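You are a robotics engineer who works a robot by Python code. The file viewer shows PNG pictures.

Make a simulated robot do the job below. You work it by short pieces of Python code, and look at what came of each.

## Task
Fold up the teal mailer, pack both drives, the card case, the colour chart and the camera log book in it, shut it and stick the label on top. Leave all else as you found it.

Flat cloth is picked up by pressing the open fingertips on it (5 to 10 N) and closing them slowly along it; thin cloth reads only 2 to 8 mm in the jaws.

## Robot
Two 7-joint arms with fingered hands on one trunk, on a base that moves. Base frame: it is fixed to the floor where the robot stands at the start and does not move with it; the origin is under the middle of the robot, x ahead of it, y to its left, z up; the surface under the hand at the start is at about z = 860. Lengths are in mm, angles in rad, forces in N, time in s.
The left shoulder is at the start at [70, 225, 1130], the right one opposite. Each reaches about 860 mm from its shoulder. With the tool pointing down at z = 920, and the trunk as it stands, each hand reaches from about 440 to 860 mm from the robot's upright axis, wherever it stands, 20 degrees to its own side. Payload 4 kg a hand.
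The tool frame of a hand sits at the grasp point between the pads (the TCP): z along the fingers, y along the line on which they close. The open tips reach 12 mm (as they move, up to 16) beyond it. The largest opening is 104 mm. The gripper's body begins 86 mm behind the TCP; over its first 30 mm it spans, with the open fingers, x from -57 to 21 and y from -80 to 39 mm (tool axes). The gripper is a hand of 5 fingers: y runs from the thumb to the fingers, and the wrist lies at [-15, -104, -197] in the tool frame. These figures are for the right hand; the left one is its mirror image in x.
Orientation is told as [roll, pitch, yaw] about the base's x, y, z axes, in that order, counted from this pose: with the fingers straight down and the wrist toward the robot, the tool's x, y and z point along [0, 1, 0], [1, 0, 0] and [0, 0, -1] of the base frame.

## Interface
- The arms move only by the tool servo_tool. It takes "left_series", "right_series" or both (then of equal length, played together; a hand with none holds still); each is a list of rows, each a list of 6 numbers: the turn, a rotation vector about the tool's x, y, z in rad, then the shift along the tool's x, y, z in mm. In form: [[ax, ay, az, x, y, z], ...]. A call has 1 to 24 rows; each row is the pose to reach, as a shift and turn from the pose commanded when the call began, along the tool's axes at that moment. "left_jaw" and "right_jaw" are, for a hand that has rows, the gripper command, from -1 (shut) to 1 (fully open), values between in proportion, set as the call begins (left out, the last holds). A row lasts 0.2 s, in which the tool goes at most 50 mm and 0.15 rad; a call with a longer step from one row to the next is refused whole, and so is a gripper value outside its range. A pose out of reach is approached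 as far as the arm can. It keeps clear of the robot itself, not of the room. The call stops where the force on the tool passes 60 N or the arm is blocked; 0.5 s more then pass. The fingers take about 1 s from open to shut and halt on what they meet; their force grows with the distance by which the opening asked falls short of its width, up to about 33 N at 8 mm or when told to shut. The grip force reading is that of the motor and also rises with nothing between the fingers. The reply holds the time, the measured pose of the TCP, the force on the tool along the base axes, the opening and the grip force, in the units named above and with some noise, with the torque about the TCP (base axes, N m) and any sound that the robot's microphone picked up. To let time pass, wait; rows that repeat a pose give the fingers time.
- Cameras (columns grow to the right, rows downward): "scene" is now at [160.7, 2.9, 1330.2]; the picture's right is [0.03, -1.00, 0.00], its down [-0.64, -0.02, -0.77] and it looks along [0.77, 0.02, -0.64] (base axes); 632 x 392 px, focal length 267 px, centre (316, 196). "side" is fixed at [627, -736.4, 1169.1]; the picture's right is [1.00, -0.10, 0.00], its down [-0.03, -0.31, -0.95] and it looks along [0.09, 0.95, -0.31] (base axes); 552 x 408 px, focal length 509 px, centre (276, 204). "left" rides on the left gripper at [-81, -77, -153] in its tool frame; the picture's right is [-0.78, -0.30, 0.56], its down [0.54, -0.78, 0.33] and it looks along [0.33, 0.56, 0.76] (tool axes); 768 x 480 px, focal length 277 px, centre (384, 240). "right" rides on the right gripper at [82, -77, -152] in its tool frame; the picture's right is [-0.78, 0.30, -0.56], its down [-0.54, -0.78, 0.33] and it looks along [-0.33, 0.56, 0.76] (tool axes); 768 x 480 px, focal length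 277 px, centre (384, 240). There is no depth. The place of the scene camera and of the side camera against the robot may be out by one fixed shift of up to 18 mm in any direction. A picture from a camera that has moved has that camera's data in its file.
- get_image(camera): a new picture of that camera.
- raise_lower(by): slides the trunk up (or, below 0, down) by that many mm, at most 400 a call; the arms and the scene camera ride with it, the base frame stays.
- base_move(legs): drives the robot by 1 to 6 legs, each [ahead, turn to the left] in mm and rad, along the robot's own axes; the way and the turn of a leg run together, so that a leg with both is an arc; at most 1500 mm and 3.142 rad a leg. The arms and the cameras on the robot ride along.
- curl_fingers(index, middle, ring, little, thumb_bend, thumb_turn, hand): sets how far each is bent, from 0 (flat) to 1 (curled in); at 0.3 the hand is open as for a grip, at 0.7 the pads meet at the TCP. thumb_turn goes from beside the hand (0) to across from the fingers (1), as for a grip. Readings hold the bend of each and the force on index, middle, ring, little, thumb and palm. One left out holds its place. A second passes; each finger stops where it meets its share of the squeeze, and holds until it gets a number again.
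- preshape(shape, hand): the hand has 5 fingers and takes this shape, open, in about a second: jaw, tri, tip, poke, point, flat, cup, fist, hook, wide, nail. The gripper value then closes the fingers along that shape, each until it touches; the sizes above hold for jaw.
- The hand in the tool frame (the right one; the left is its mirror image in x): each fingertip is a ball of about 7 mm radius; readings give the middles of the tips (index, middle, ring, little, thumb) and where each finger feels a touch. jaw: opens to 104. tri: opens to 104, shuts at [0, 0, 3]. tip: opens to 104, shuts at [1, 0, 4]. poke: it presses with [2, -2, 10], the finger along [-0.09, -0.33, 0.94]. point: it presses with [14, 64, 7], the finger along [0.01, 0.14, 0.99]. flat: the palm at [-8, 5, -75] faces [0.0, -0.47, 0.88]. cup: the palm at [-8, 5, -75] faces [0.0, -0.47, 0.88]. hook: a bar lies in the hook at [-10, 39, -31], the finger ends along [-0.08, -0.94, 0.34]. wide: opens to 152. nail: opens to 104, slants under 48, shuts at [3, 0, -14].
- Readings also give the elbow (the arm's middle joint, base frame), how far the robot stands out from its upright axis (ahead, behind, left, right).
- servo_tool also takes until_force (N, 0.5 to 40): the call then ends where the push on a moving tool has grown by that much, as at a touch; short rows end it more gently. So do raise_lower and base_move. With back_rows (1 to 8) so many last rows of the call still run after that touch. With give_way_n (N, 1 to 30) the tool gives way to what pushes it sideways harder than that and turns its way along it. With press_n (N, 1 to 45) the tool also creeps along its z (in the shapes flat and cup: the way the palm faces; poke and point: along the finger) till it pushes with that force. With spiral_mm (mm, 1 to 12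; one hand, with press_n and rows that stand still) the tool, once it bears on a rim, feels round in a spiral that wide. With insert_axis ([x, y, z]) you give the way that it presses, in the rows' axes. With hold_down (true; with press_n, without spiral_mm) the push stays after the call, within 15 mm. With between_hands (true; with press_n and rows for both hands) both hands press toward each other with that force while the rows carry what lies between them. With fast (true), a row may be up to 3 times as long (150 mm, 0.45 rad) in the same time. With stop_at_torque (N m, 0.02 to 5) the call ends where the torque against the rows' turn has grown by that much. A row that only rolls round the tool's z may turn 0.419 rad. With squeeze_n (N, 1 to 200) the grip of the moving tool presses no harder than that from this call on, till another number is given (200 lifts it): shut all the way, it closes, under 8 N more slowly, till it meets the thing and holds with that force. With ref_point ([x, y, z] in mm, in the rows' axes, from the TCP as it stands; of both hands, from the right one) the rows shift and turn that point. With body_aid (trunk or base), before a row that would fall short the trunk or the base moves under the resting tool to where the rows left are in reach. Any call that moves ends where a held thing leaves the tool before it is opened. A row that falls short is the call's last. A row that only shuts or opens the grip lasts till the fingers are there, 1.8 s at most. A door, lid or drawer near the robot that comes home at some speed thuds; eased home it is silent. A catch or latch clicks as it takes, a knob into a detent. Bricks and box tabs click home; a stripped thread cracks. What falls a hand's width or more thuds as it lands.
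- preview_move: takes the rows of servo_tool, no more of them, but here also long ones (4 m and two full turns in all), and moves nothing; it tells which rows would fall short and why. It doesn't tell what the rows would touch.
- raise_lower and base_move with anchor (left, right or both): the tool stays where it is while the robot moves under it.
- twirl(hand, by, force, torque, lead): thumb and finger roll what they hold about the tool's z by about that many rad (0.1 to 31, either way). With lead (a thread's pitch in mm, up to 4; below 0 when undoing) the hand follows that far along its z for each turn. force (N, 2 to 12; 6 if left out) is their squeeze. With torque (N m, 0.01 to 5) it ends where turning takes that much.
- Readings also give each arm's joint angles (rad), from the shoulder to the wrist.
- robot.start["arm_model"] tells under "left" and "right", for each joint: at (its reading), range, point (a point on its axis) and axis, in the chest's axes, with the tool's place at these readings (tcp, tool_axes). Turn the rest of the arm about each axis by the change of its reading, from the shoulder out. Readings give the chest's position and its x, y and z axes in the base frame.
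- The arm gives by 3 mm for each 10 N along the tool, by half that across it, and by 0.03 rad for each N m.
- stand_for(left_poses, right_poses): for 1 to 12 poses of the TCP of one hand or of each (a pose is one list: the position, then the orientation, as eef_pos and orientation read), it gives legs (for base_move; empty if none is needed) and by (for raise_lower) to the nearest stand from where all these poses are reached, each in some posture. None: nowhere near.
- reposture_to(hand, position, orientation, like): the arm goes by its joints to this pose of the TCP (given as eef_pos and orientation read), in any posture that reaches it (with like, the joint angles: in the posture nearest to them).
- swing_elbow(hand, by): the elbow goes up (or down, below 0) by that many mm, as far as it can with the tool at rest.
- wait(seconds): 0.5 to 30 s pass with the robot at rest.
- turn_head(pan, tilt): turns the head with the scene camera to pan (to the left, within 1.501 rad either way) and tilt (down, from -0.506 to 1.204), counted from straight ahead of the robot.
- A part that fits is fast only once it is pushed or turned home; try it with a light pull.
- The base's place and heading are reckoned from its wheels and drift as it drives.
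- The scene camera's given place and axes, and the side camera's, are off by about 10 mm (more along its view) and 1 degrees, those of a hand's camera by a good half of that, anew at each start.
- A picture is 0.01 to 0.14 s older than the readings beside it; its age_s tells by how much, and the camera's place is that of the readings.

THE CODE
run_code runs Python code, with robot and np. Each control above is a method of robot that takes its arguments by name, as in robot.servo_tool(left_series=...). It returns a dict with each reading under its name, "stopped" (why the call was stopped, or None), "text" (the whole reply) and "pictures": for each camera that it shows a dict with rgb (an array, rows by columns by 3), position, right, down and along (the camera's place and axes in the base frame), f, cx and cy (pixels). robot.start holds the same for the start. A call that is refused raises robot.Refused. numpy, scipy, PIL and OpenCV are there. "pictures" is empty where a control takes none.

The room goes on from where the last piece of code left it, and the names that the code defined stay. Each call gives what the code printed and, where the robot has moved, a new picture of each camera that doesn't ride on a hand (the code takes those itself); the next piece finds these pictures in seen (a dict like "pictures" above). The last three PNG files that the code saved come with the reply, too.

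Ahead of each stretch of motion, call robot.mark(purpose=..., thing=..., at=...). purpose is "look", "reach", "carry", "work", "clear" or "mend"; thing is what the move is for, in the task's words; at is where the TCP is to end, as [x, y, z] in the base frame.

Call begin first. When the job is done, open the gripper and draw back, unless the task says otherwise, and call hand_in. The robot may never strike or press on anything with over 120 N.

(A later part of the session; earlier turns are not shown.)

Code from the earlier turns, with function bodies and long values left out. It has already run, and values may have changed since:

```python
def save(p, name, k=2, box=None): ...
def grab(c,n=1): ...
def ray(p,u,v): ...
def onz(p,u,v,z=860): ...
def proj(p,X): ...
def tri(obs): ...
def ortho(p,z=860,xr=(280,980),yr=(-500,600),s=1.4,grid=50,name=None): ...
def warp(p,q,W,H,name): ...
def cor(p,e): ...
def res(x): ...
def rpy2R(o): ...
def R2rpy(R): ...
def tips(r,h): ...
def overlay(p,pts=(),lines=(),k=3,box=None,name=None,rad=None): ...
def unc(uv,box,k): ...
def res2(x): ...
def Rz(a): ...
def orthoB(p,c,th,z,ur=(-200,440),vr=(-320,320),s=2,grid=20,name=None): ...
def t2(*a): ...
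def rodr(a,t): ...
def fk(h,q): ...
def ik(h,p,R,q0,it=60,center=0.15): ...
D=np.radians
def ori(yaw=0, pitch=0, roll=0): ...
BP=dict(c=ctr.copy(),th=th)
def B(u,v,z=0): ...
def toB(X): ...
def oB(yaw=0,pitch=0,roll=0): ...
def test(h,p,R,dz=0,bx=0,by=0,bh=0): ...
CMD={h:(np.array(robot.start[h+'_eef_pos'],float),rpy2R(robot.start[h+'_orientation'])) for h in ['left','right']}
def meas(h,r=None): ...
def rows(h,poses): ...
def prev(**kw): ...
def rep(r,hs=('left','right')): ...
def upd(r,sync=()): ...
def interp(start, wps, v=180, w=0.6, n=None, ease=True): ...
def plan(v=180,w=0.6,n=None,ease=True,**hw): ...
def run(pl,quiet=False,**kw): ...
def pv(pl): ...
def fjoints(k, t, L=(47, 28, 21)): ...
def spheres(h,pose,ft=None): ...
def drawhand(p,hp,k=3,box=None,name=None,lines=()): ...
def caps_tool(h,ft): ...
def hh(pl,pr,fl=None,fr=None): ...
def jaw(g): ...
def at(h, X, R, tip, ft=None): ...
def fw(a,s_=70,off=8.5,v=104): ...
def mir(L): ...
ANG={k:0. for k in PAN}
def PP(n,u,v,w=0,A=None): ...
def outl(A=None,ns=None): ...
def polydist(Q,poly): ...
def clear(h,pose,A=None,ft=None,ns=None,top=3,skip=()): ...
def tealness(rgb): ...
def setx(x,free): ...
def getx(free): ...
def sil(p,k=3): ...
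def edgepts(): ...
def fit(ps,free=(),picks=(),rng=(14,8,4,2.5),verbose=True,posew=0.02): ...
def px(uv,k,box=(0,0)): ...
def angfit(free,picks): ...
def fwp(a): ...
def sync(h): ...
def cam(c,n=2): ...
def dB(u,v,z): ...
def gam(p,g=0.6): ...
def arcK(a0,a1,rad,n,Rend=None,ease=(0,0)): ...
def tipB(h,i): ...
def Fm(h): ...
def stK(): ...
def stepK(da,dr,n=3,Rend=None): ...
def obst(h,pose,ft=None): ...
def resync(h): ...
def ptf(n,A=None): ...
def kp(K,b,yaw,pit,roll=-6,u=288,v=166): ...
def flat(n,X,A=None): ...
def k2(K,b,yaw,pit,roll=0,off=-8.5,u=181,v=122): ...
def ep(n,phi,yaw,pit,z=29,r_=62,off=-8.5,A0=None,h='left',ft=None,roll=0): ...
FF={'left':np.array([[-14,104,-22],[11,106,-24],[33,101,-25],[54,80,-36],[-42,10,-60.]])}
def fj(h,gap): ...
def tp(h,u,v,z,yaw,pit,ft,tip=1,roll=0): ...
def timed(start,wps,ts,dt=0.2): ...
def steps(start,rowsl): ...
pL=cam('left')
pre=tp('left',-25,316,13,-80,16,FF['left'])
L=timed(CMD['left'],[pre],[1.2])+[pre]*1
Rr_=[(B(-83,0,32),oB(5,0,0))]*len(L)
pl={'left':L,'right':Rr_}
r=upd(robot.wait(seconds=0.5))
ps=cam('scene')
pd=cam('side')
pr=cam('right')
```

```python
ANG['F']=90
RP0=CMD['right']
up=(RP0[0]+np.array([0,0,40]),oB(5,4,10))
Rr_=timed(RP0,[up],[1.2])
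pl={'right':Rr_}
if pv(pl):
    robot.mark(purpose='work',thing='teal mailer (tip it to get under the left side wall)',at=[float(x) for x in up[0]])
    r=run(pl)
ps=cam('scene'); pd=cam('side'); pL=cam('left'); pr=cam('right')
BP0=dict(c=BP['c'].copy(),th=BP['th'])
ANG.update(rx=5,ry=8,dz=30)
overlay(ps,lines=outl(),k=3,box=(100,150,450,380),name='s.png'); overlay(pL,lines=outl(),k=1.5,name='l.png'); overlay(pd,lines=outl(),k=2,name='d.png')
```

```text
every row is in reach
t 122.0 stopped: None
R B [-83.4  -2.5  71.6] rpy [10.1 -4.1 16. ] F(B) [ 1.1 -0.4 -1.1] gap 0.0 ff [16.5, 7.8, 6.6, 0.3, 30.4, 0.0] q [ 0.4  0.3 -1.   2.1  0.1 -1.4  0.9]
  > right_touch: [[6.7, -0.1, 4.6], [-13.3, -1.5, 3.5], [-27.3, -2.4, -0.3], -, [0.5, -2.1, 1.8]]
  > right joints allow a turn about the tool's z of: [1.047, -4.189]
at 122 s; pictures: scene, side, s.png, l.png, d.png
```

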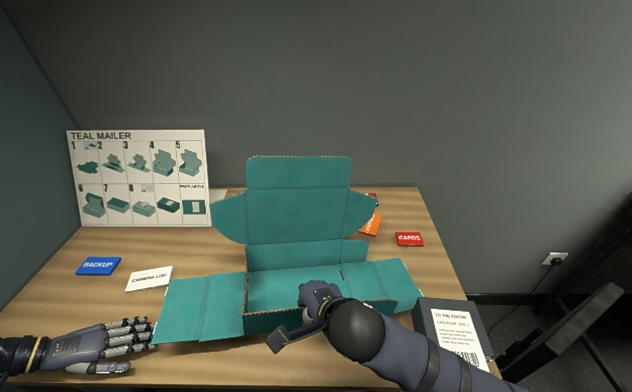

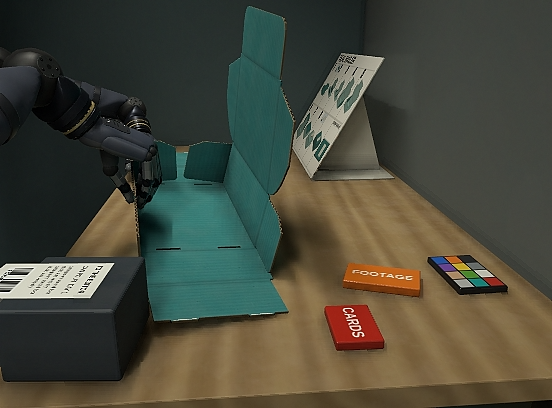

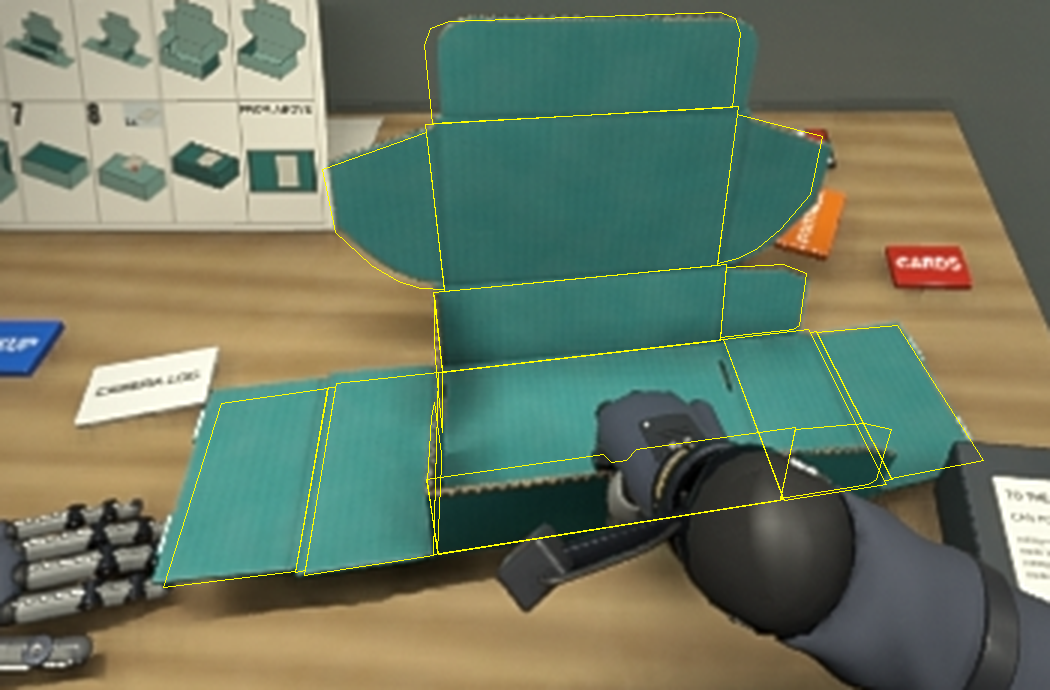

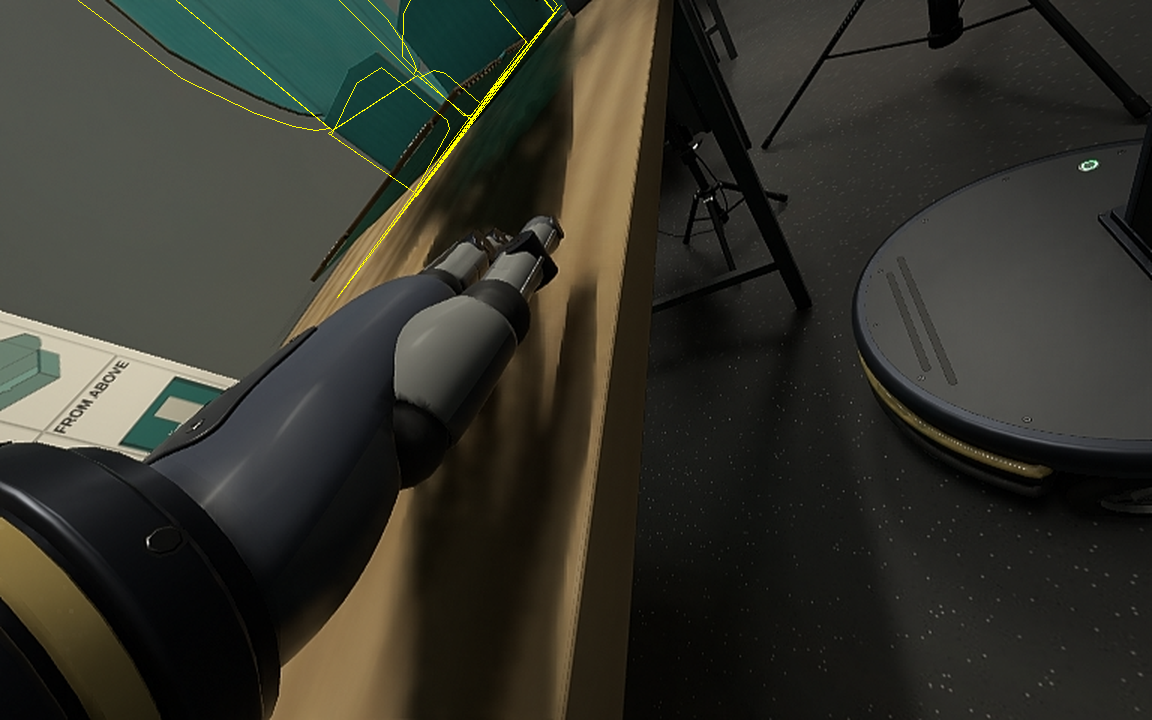

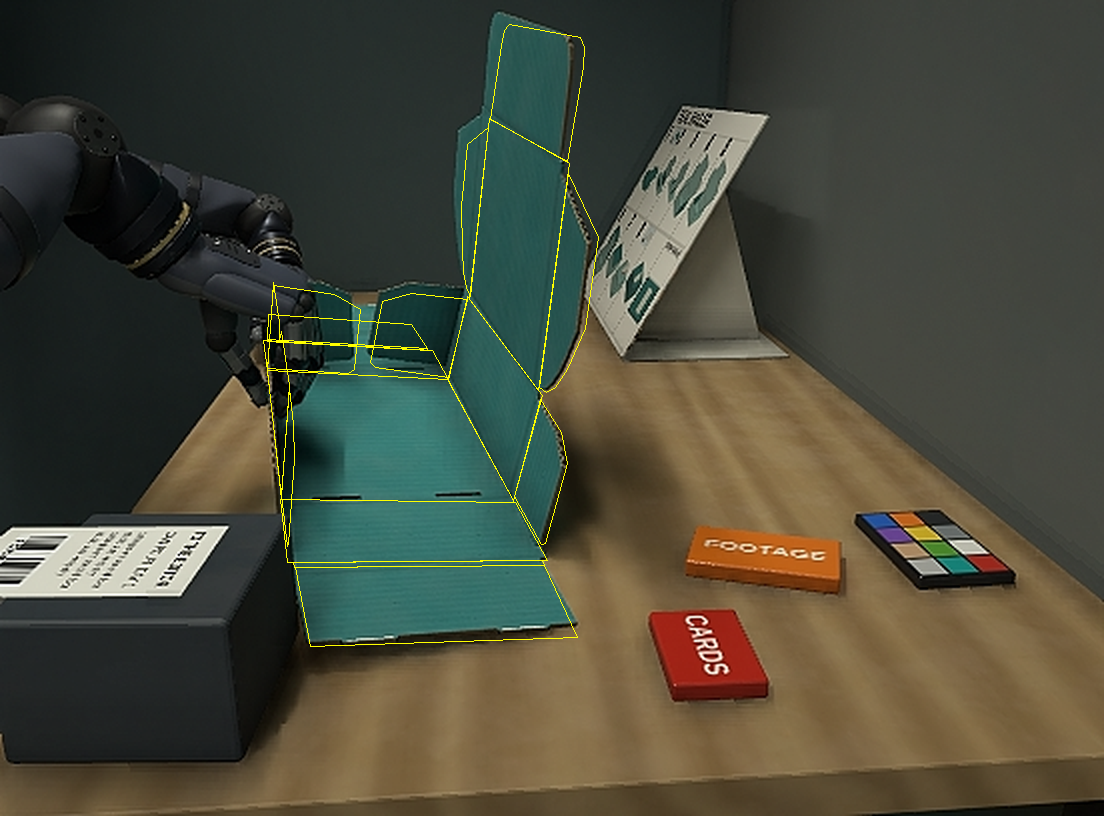

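```python
ANG.update(rx=0,ry=0,dz=0); BP.update(c=BP0['c'].copy(),th=BP0['th'])
W=[(-25,250,22,-80,16),(-23,240,52,-82,16),(-20,229,92,-84,16),(-18,201,128,-86,16),(-16,163,149,-88,17),(-15,114,152,-90,18)]
ts=[.8,1.6,2.15,2.7,3.2,4.0]
L=timed(CMD['left'],[tp('left',*w,FF['left']) for w in W],ts)
dn=(RP0[0]+np.array([0,0,-4]),RP0[1])
Rr_=timed(CMD['right'],[CMD['right'],dn,dn],[.4,1.7,4.0])
print(steps(CMD['left'],L),steps(CMD['right'],Rr_))
print([hh(a,b,FF['left'],None) for a,b in zip(L[3::4],Rr_[3::4])])
print([clear('left',a,None,FF['left'],ns=['K','lid','WL','F','eKL','eFL'],top=1) for a in L[3::4]])
pl={'left':L,'right':Rr_}
if pv(pl):
    robot.mark(purpose='work',thing='teal mailer (raise the left side wall)',at=[float(x) for x in L[-1][0]])
    r=run(pl)
print(toB(tips(r,'left')).round(0))
ps=cam('scene'); pd=cam('side'); pL=cam('left'); pr=cam('right')
ANG.update(SL=88,PL=10,IL=10)
overlay(ps,lines=outl(),k=3,box=(100,150,450,380),name='s.png'); overlay(pL,lines=outl(),k=1.5,name='l.png'); overlay(pr,lines=outl(),k=1.5,name='r.png')
```

```text
(np.float64(22.6), np.float64(0.017)) (np.float64(10.0), np.float64(0.043))
[(236, 'md3', 'ix2'), (215, 'md3', 'ix1'), (182, 'ix3', 'cam'), (138, 'ix3', 'cam'), (98, 'md3', 'palm')]
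[[(12, 'table', 'rg3')], [(42, 'table', 'rg3')], [(94, 'eFL', 'md3')], [(56, 'WL', 'lt3')], [(52, 'WL', 'lt2')]]
every row is in reach
t 127.1 stopped: None
L B [-27.4 206.4 103.8] rpy [ -0.1 -18.1 -78.6] F(B) [-0.1  0.7  0.6] gap 96.1 ff [0.0, 1.0, 0.0, 0.0, 0.1, 0.0] q [ 0.1  0.9 -0.2  1.8  1.8 -1.2 -1.2]
R B [-82.4  -0.3  31.2] rpy [ 0.2 -0.4 16.4] F(B) [-0.4 -1.9  6.9] gap 0.0 ff [19.9, 7.9, 4.8, 0.3, 32.7, 0.0] q [ 0.4  0.3 -1.1  2.   0.  -1.5  0.9]
  > left_touch: [-, [6.9, 113.7, -19.0], -, -, -]
  > right_touch: [[6.2, -0.7, 3.6], [-11.9, -2.0, 2.8], [-28.0, -2.9, 0.2], -, [-1.2, -3.0, 1.6]]
  > left joints allow a turn about the tool's z of: [2.443, -2.443]
  > right joints allow a turn about the tool's z of: [0.873, -4.189]
[[-38. 123. 158.]
 [-18. 111. 155.]
 [  5. 121. 156.]
 [ 28. 146. 162.]
 [-69. 167. 165.]]
at 127 s; pictures: scene, side, s.png, l.png, r.png
```

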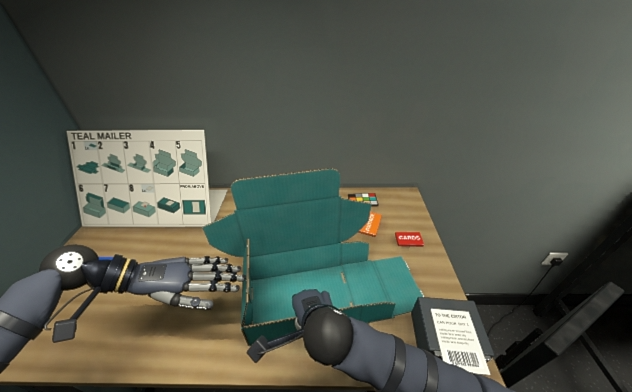

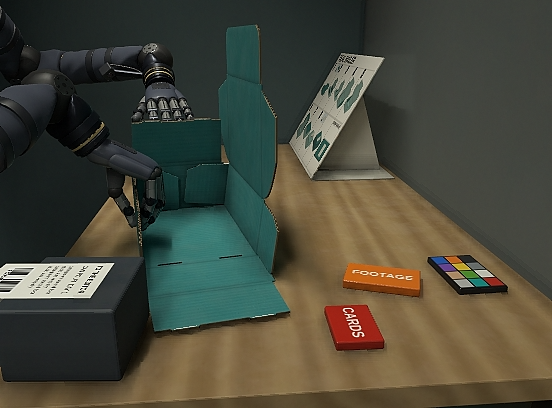

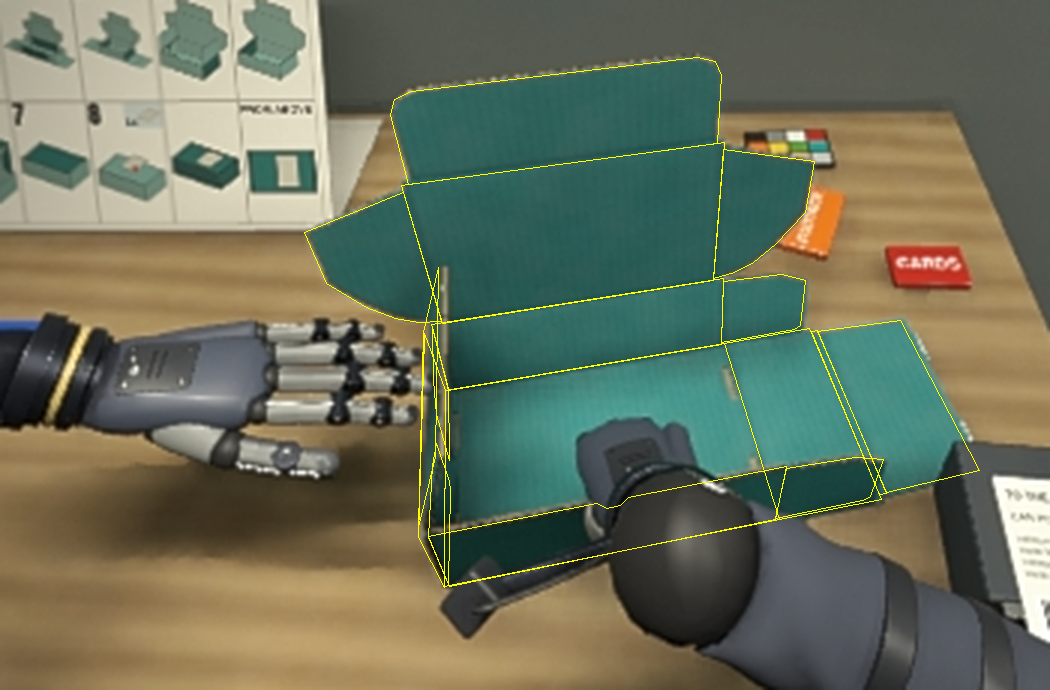

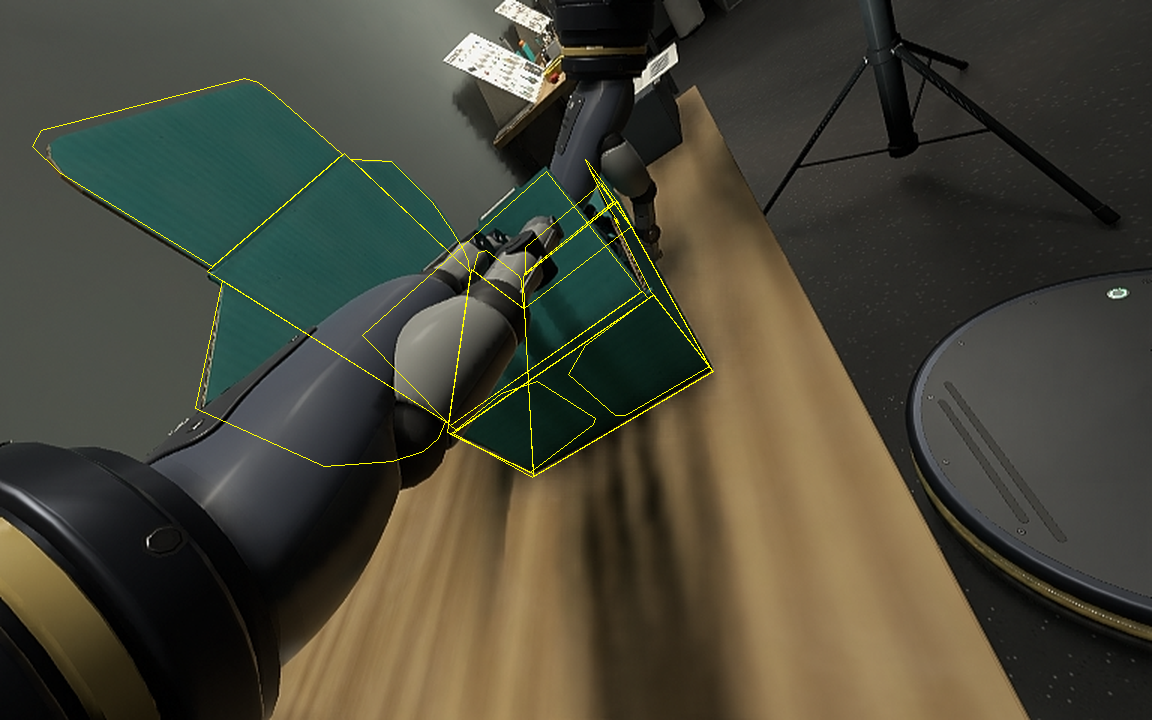

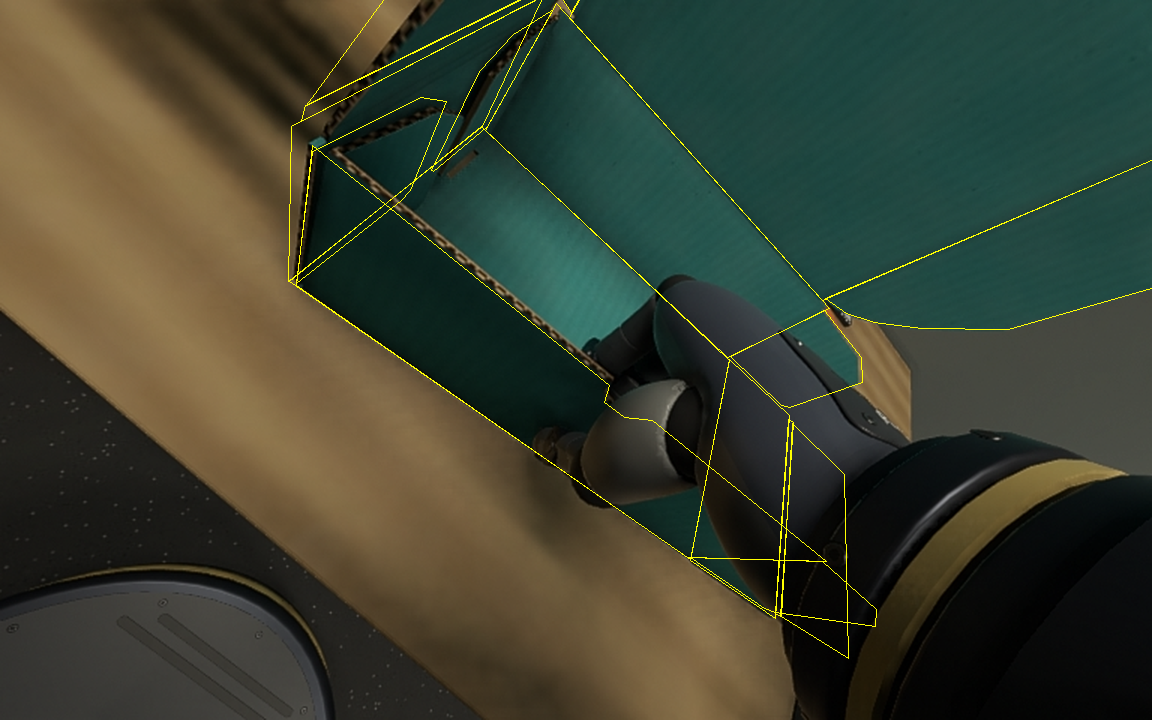

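```python
overlay(pd,lines=outl(),k=6,box=(110,105,240,290),name='d.png'); overlay(gam(pr),lines=outl(),k=5,box=(170,0,370,200),name='r.png'); overlay(gam(pL),lines=outl(),k=5,box=(300,90,500,290),name='l.png')
```

```text
at 127 s; pictures: d.png, r.png, l.png
```

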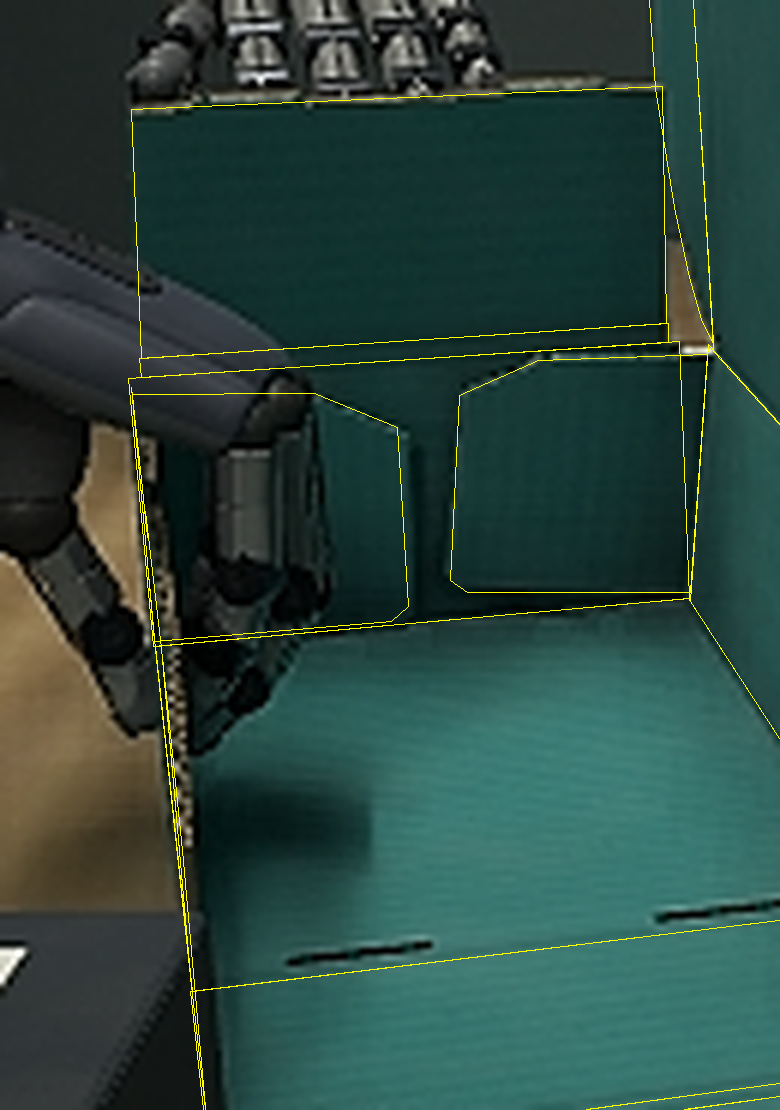

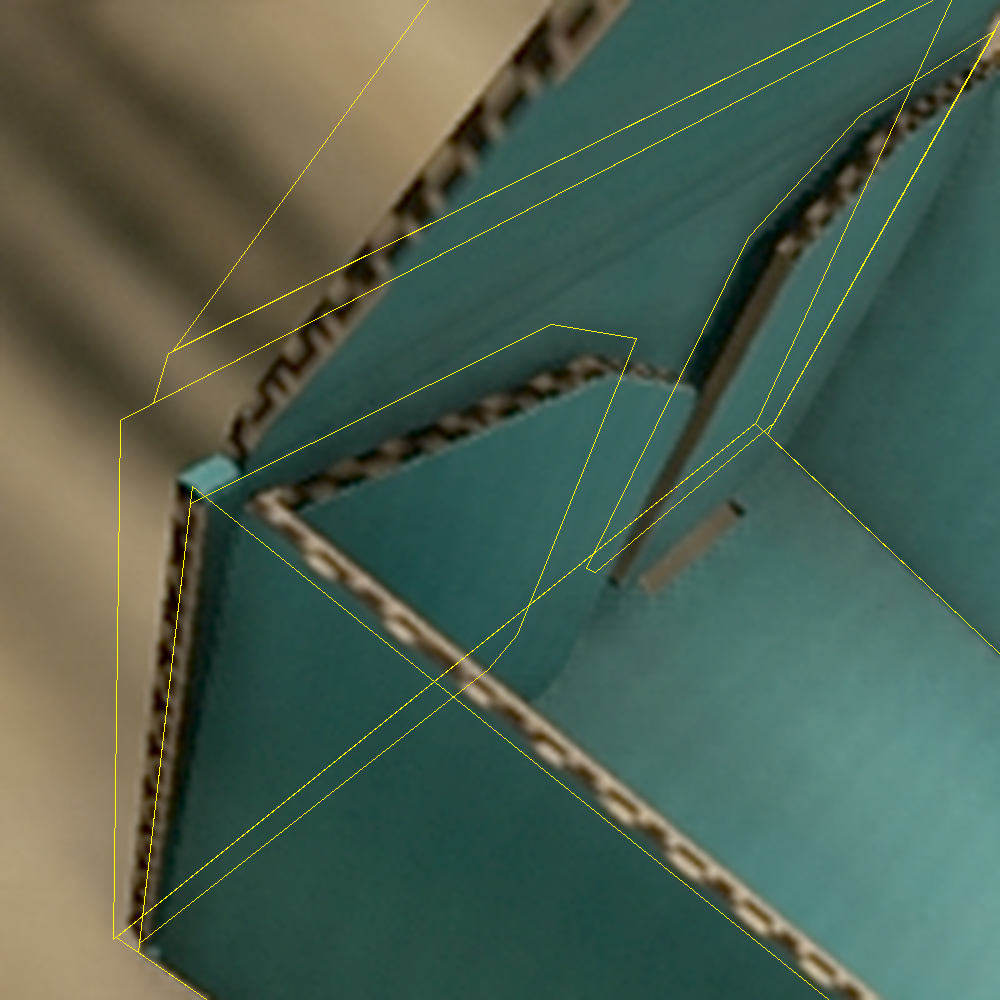

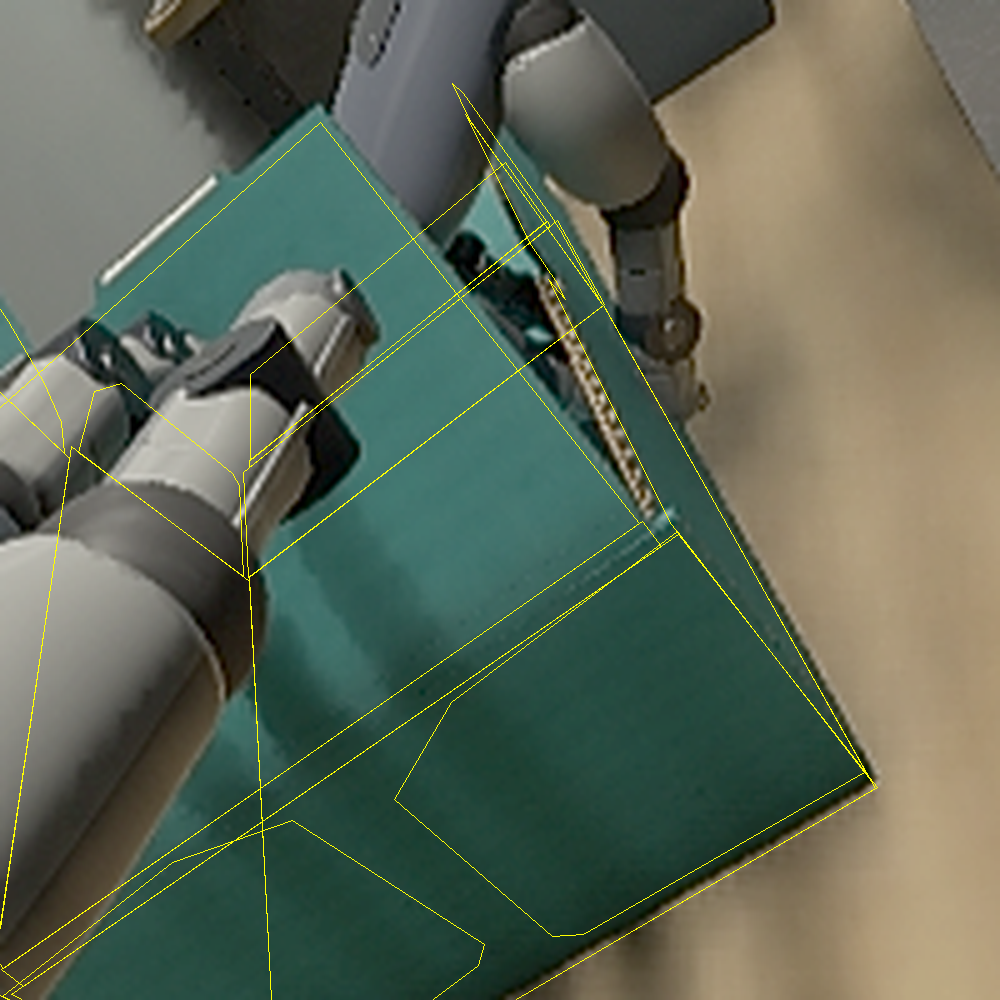

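```python
robot.mark(purpose='work',thing='teal mailer (roll the left inner wall over)',at=[float(x) for x in B(-8,104,80)])
r=upd(robot.preshape(shape='jaw',hand='left')); print(r['left_fingertips'],r['left_finger forces'])
f54=fj('left',54)
W=[(3,124,133,-90,20),(3,103,134,-90,22),(3,86,121,-90,23),(3,74,96,-90,23)]
L=timed(CMD['left'],[tp('left',*w,f54) for w in W],[.8,1.3,1.8,2.6])
def rot_about(pose,pt,axis,deg):
    Rq=rodr(np.array(axis,float),D(deg)); return (pt+Rq@(pose[0]-pt),Rq@pose[1])
vax=Rz(BP['th'])@[0,1,0]; uax=Rz(BP['th'])@[1,0,0]
rr=rot_about(CMD['right'],B(-82,0,1),vax,-3.5); print(toB(rr[0]),toB(CMD['right'][0]))
Rr_=timed(CMD['right'],[rr,rr],[.8,2.6])
print([hh(a,b,f54,None) for a,b in zip(L[3::3],Rr_[3::3])], toB(L[-1][0]))
pl={'left':L,'right':Rr_}
if pv(pl):
    r=run(pl,left_jaw=jaw(54))
print(toB(tips(r,'left')).round(0))
ps=cam('scene'); pd=cam('side'); pL=cam('left'); pr=cam('right')
ANG.update(SL=90,PL=45,IL=45)
overlay(ps,lines=outl(),k=4,box=(170,220,400,380),name='s.png'); overlay(gam(pL),lines=outl(),k=1.5,name='l.png'); overlay(gam(pr),lines=outl(),k=1.5,name='r.png')
```

```text
[[-6.8, 59.0, 3.1], [11.3, 61.6, 4.3], [28.6, 63.7, -1.3], [45.2, 60.9, -22.2], [-9.2, -52.5, 3.9]] [0.0, 0.4, 0.0, 0.0, 0.1, 0.0]
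[-85.6   -0.12  27.83] [-83.95  -0.12  28.  ]
[(106, 'ix3', 'palm'), (84, 'ix3', 'palm'), (67, 'ix2', 'palm'), (59, 'ix2', 'palm')] [ -8.   108.42  90.07]
every row is in reach
t 131.2 stopped: None
L B [ -9.4 109.2  88.4] rpy [ -0.2 -22.9 -78.5] F(B) [0.2 1.6 3.2] gap 54.9 ff [0.0, 2.6, 0.1, 0.0, 0.0, 0.0] q [ 0.3  0.7 -0.4  1.7  1.7 -1.2 -1.1]
R B [-83.3  -0.9  30.8] rpy [ 0.1 -4.  16.4] F(B) [1.1 0.6 5.4] gap 0.0 ff [19.2, 8.2, 5.2, 1.5, 32.5, 0.0] q [ 0.4  0.3 -1.2  2.  -0.1 -1.4  0.9]
  > left_touch: [-, [10.5, 35.6, 11.1], -, -, -]
  > right_touch: [[5.1, -0.1, 4.8], [-11.5, -1.0, 4.1], [-27.6, -3.3, -0.5], [-43.2, -4.4, -13.7], [-1.2, -3.3, 1.6]]
  > left joints allow a turn about the tool's z of: [2.443, -2.443]
  > right joints allow a turn about the tool's z of: [1.047, -4.363]
[[-15.  77.  98.]
 [  2.  75.  99.]
 [ 17.  77. 102.]
 [ 34.  79. 113.]
 [-10. 140.  72.]]
at 131 s; pictures: scene, side, s.png, l.png, r.png
```

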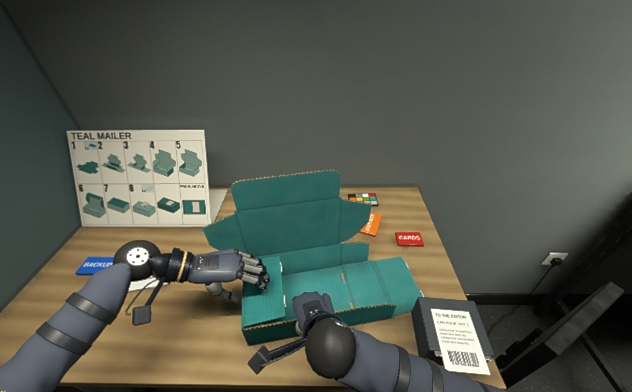

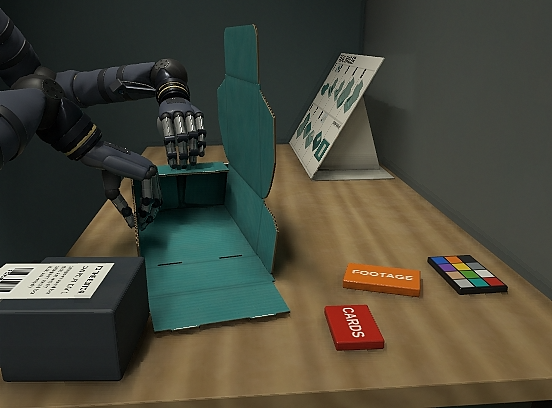

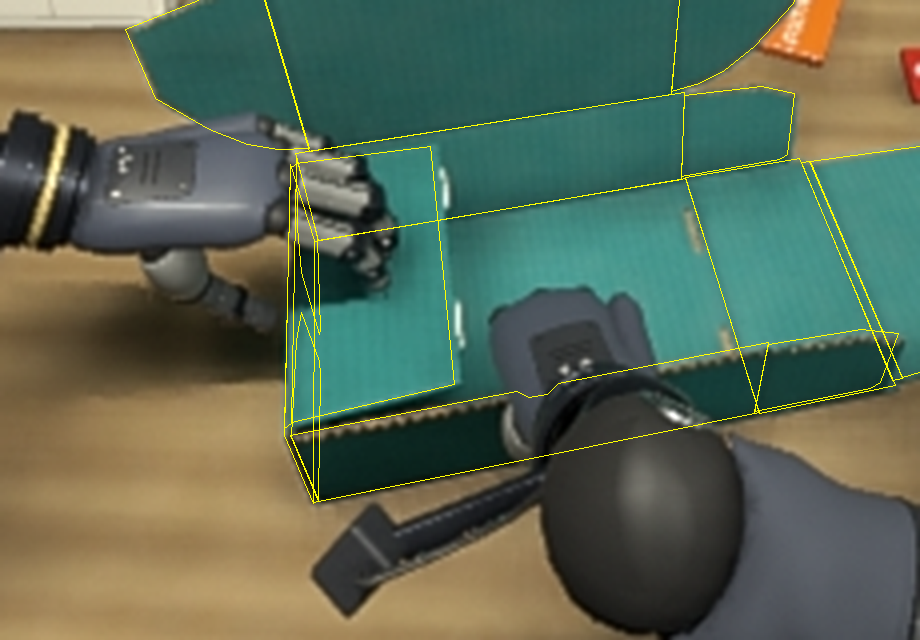

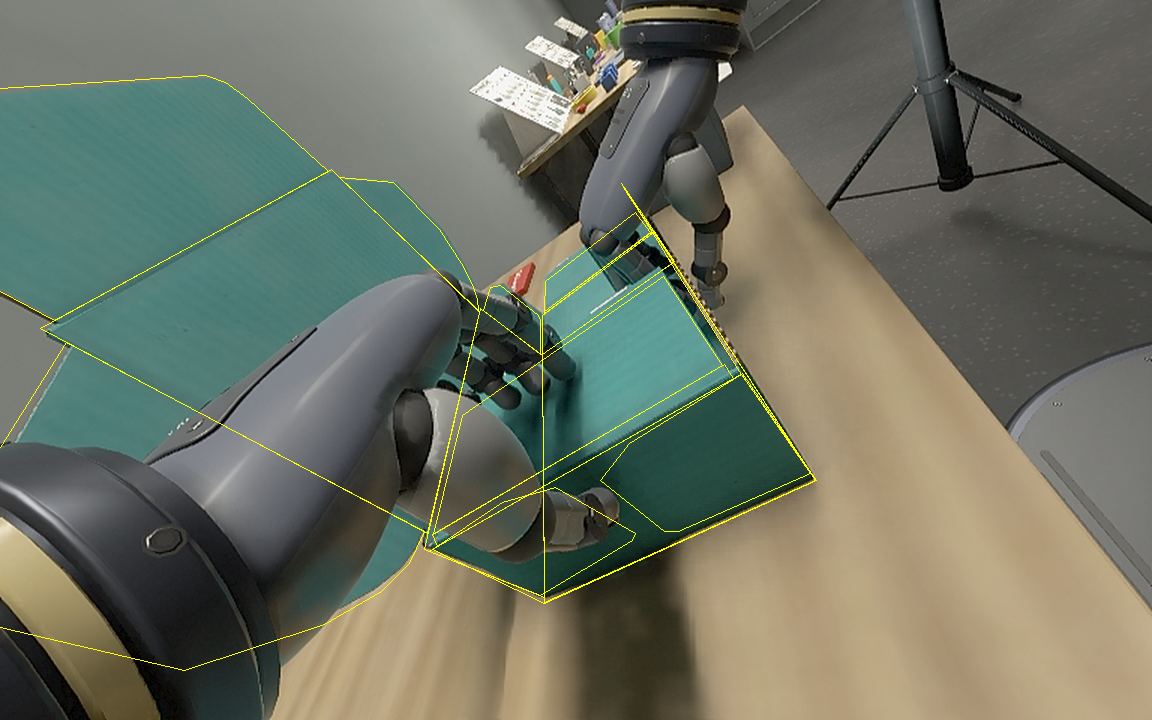

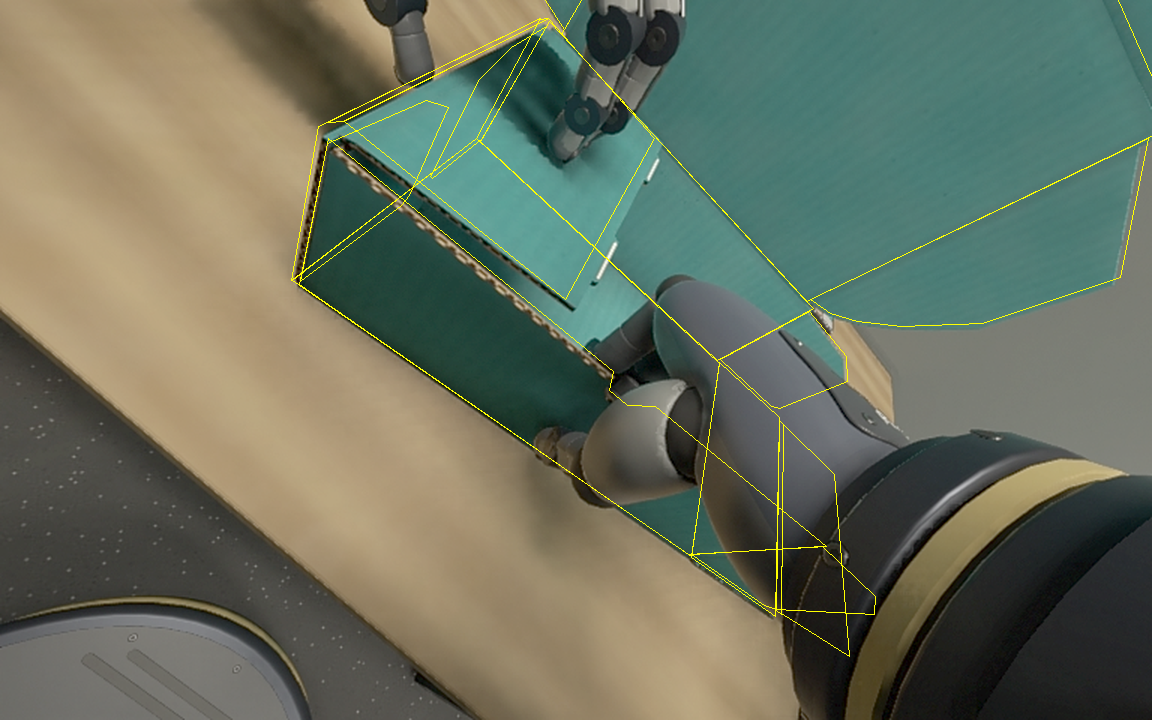

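```python
fl=np.array(r['left_fingertips']); print(fl)
W=[(-8,136,58,-90,18),(-8,135,41,-90,11)]
L=timed(CMD['left'],[tp('left',*w,fl,tip=4) for w in W],[.7,1.4])
print([toB(p[0]+p[1]@fl[1]).round(0) for p in L[2::2]], toB(L[-1][0]))
pl={'left':L}
if pv(pl):
    r=run(pl,until_force=12)
print(toB(tips(r,'left')).round(0)); print(Fm('right'))
ps=cam('scene'); pd=cam('side'); pL=cam('left'); pr=cam('right')
ANG.update(SL=90,PL=64,IL=64)
overlay(pd,lines=outl(),k=5,box=(110,105,260,290),name='d.png'); overlay(gam(pr),lines=outl(),k=3,box=(150,0,500,300),name='r.png')
```

```text
[[ -5.6  33.5   3.8]
 [ 11.1  36.    3.4]
 [ 26.5  35.    0. ]
 [ 43.1  37.1 -11.4]
 [ -0.4 -35.    3.2]]
[array([ 3., 69., 83.]), array([ 4., 67., 67.]), array([ 3., 65., 54.])] [ -7.6  101.25  50.82]
every row is in reach
t 133.5 stopped: None
L B [ -6.8 102.3  48.8] rpy [ -0.2 -11.1 -78.6] F(B) [-0.3 -0.1  2.1] gap 53.7 ff [0.6, 1.4, 0.1, 0.0, 0.0, 0.1] q [ 0.3  0.7 -0.5  1.7  1.4 -1.2 -1. ]
  > left_touch: [[-5.5, 29.0, 7.7], [12.4, 29.5, 9.1], -, -, -]
  > right_touch: [[6.1, 0.6, 4.3], [-11.9, -1.7, 3.1], [-27.6, -3.0, 0.4], [-42.6, -3.7, -13.2], [-1.3, -3.5, 2.4]]
  > left joints allow a turn about the tool's z of: [2.618, -2.618]
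[[-12.  69.  52.]
 [  5.  68.  51.]
 [ 20.  68.  55.]
 [ 36.  68.  67.]
 [ -7. 136.  39.]]
[0.53 0.61 6.3 ]
at 134 s; pictures: scene, side, d.png, r.png
```

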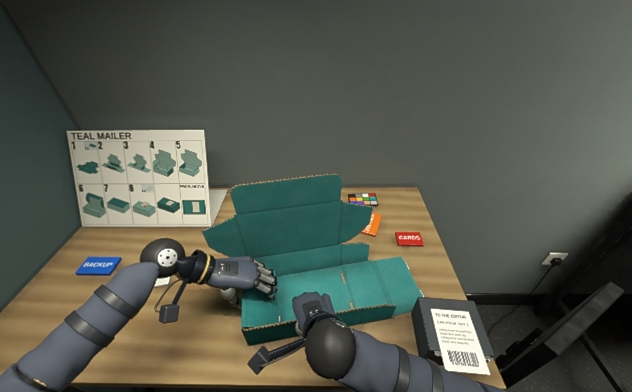

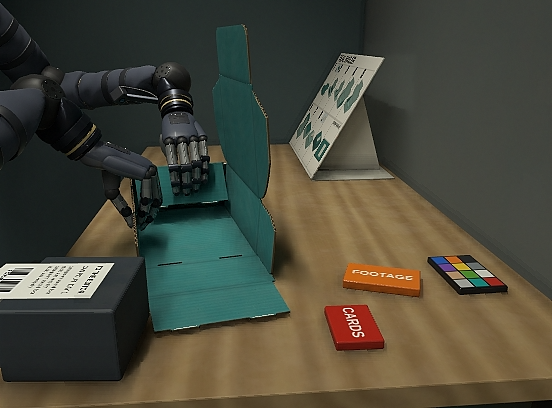

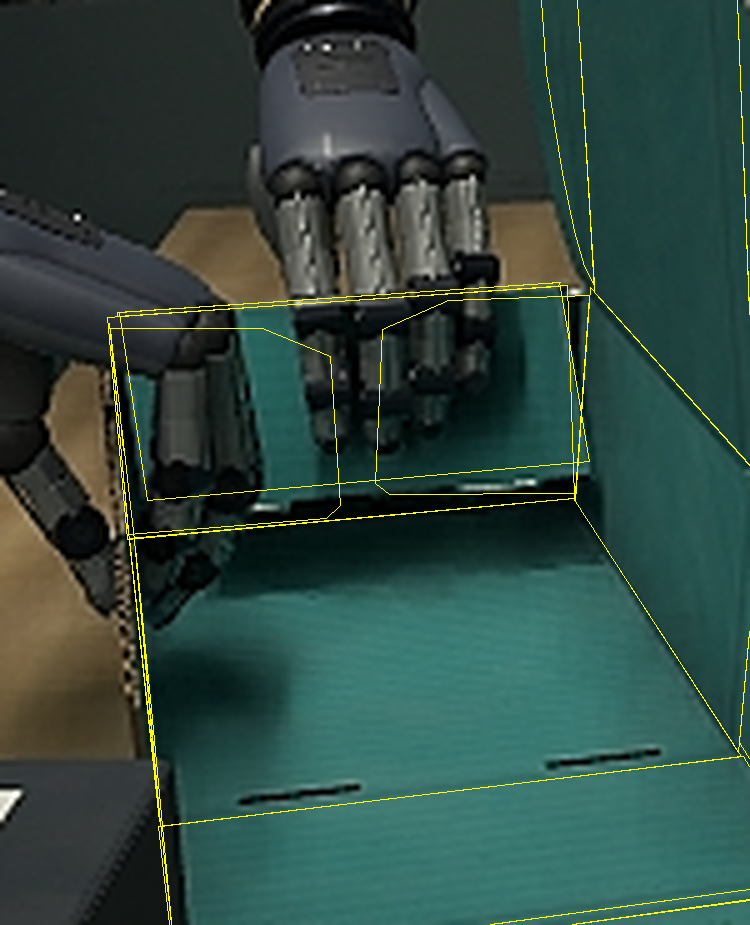

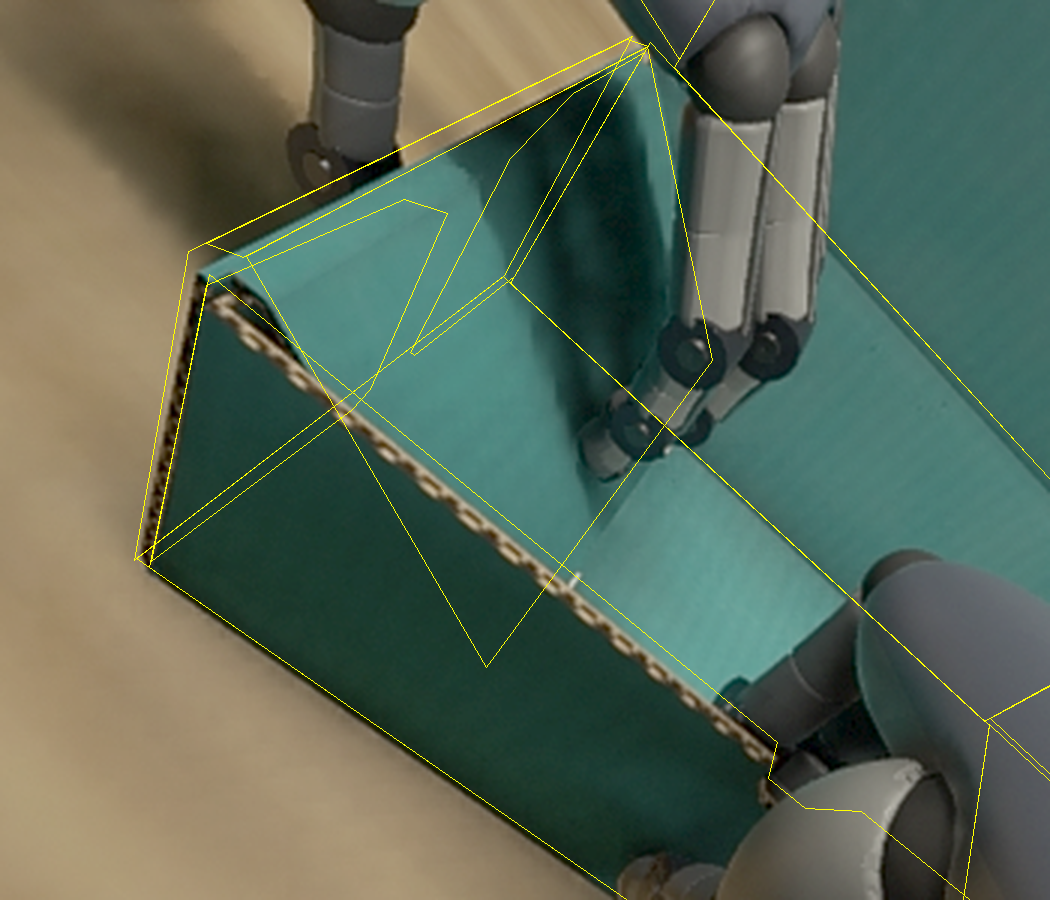

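```python
robot.mark(purpose='work',thing='teal mailer (press the left tabs home)',at=[float(x) for x in B(-7,123,31)])
L=timed(CMD['left'],[(B(-7,114,42),oB(-90,7))],[.6])
r=run({'left':L},left_jaw=jaw(28),squeeze_n=200); print(toB(tips(r,'left')).round(0),Fm('right'))
L=timed(CMD['left'],[(B(-7,122.5,32),oB(-90,2))],[.6]); L+=[L[-1]]*3
r=run({'left':L},left_jaw=-1); print(toB(tips(r,'left')).round(0),Fm('right'))
ps=cam('scene'); pd=cam('side'); pL=cam('left'); pr=cam('right')
ANG.update(SL=90,PL=90,IL=90,K=89)
overlay(pd,k=5,box=(110,105,260,290),name='d.png'); overlay(gam(pr),k=3,box=(150,0,500,300),name='r.png');overlay(gam(pL),k=1.5,name='l.png')
```

```text
t 134.6 stopped: None
L B [ -8.3 114.5  39.9] rpy [ -0.1  -6.6 -78.9] F(B) [ 0.1 -2.2  1.4] gap 36.0 ff [1.6, 0.9, 0.1, 0.0, 0.5, 0.1] q [ 0.4  0.7 -0.5  1.7  1.4 -1.2 -0.9]
  > left_touch: [[-6.2, 22.7, 7.4], [11.3, 21.9, 6.1], -, -, [-1.0, -13.6, 2.8]]
  > right_touch: [[5.2, -0.4, 4.2], [-12.0, -2.7, 2.7], [-27.3, -3.3, 0.0], [-42.7, -4.4, -12.4], [-1.4, -3.6, 2.6]]
  > left joints allow a turn about the tool's z of: [2.618, -2.618]
[[-14.  86.  39.]
 [  3.  86.  39.]
 [ 19.  87.  43.]
 [ 33.  91.  55.]
 [ -9. 135.  35.]] [1.12 0.49 5.4 ]
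t 136.3 stopped: None
L B [ -7.9 120.4  35. ] rpy [ -0.2  -2.6 -78.8] F(B) [ 0.2 -7.6  7.5] gap 26.9 ff [10.5, 5.7, 1.9, 0.4, 10.2, 0.0] q [ 0.4  0.7 -0.6  1.7  1.3 -1.2 -0.9]
  > left_mean force: [1.17, -7.06, 7.55]
  > left_touch: [[-6.1, 18.1, 5.4], [11.0, 17.8, 5.0], [26.3, 17.1, 2.2], [43.2, 14.3, -10.0], [-0.3, -7.3, 1.2]]
  > right_mean force: [0.84, 3.0, 5.26]
  > right_touch: [[5.5, 0.2, 3.7], [-9.1, -0.5, 4.0], [-28.2, -2.8, -0.1], [-43.1, -3.2, -13.1], [-1.1, -3.9, 1.6]]
  > left joints allow a turn about the tool's z of: [2.618, -2.793]
[[-15.  98.  33.]
 [  3.  97.  32.]
 [ 19.  98.  35.]
 [ 35. 100.  47.]
 [ -9. 132.  33.]] [1.41 2.78 5.26]
at 136 s; pictures: scene, side, d.png, r.png, l.png
```

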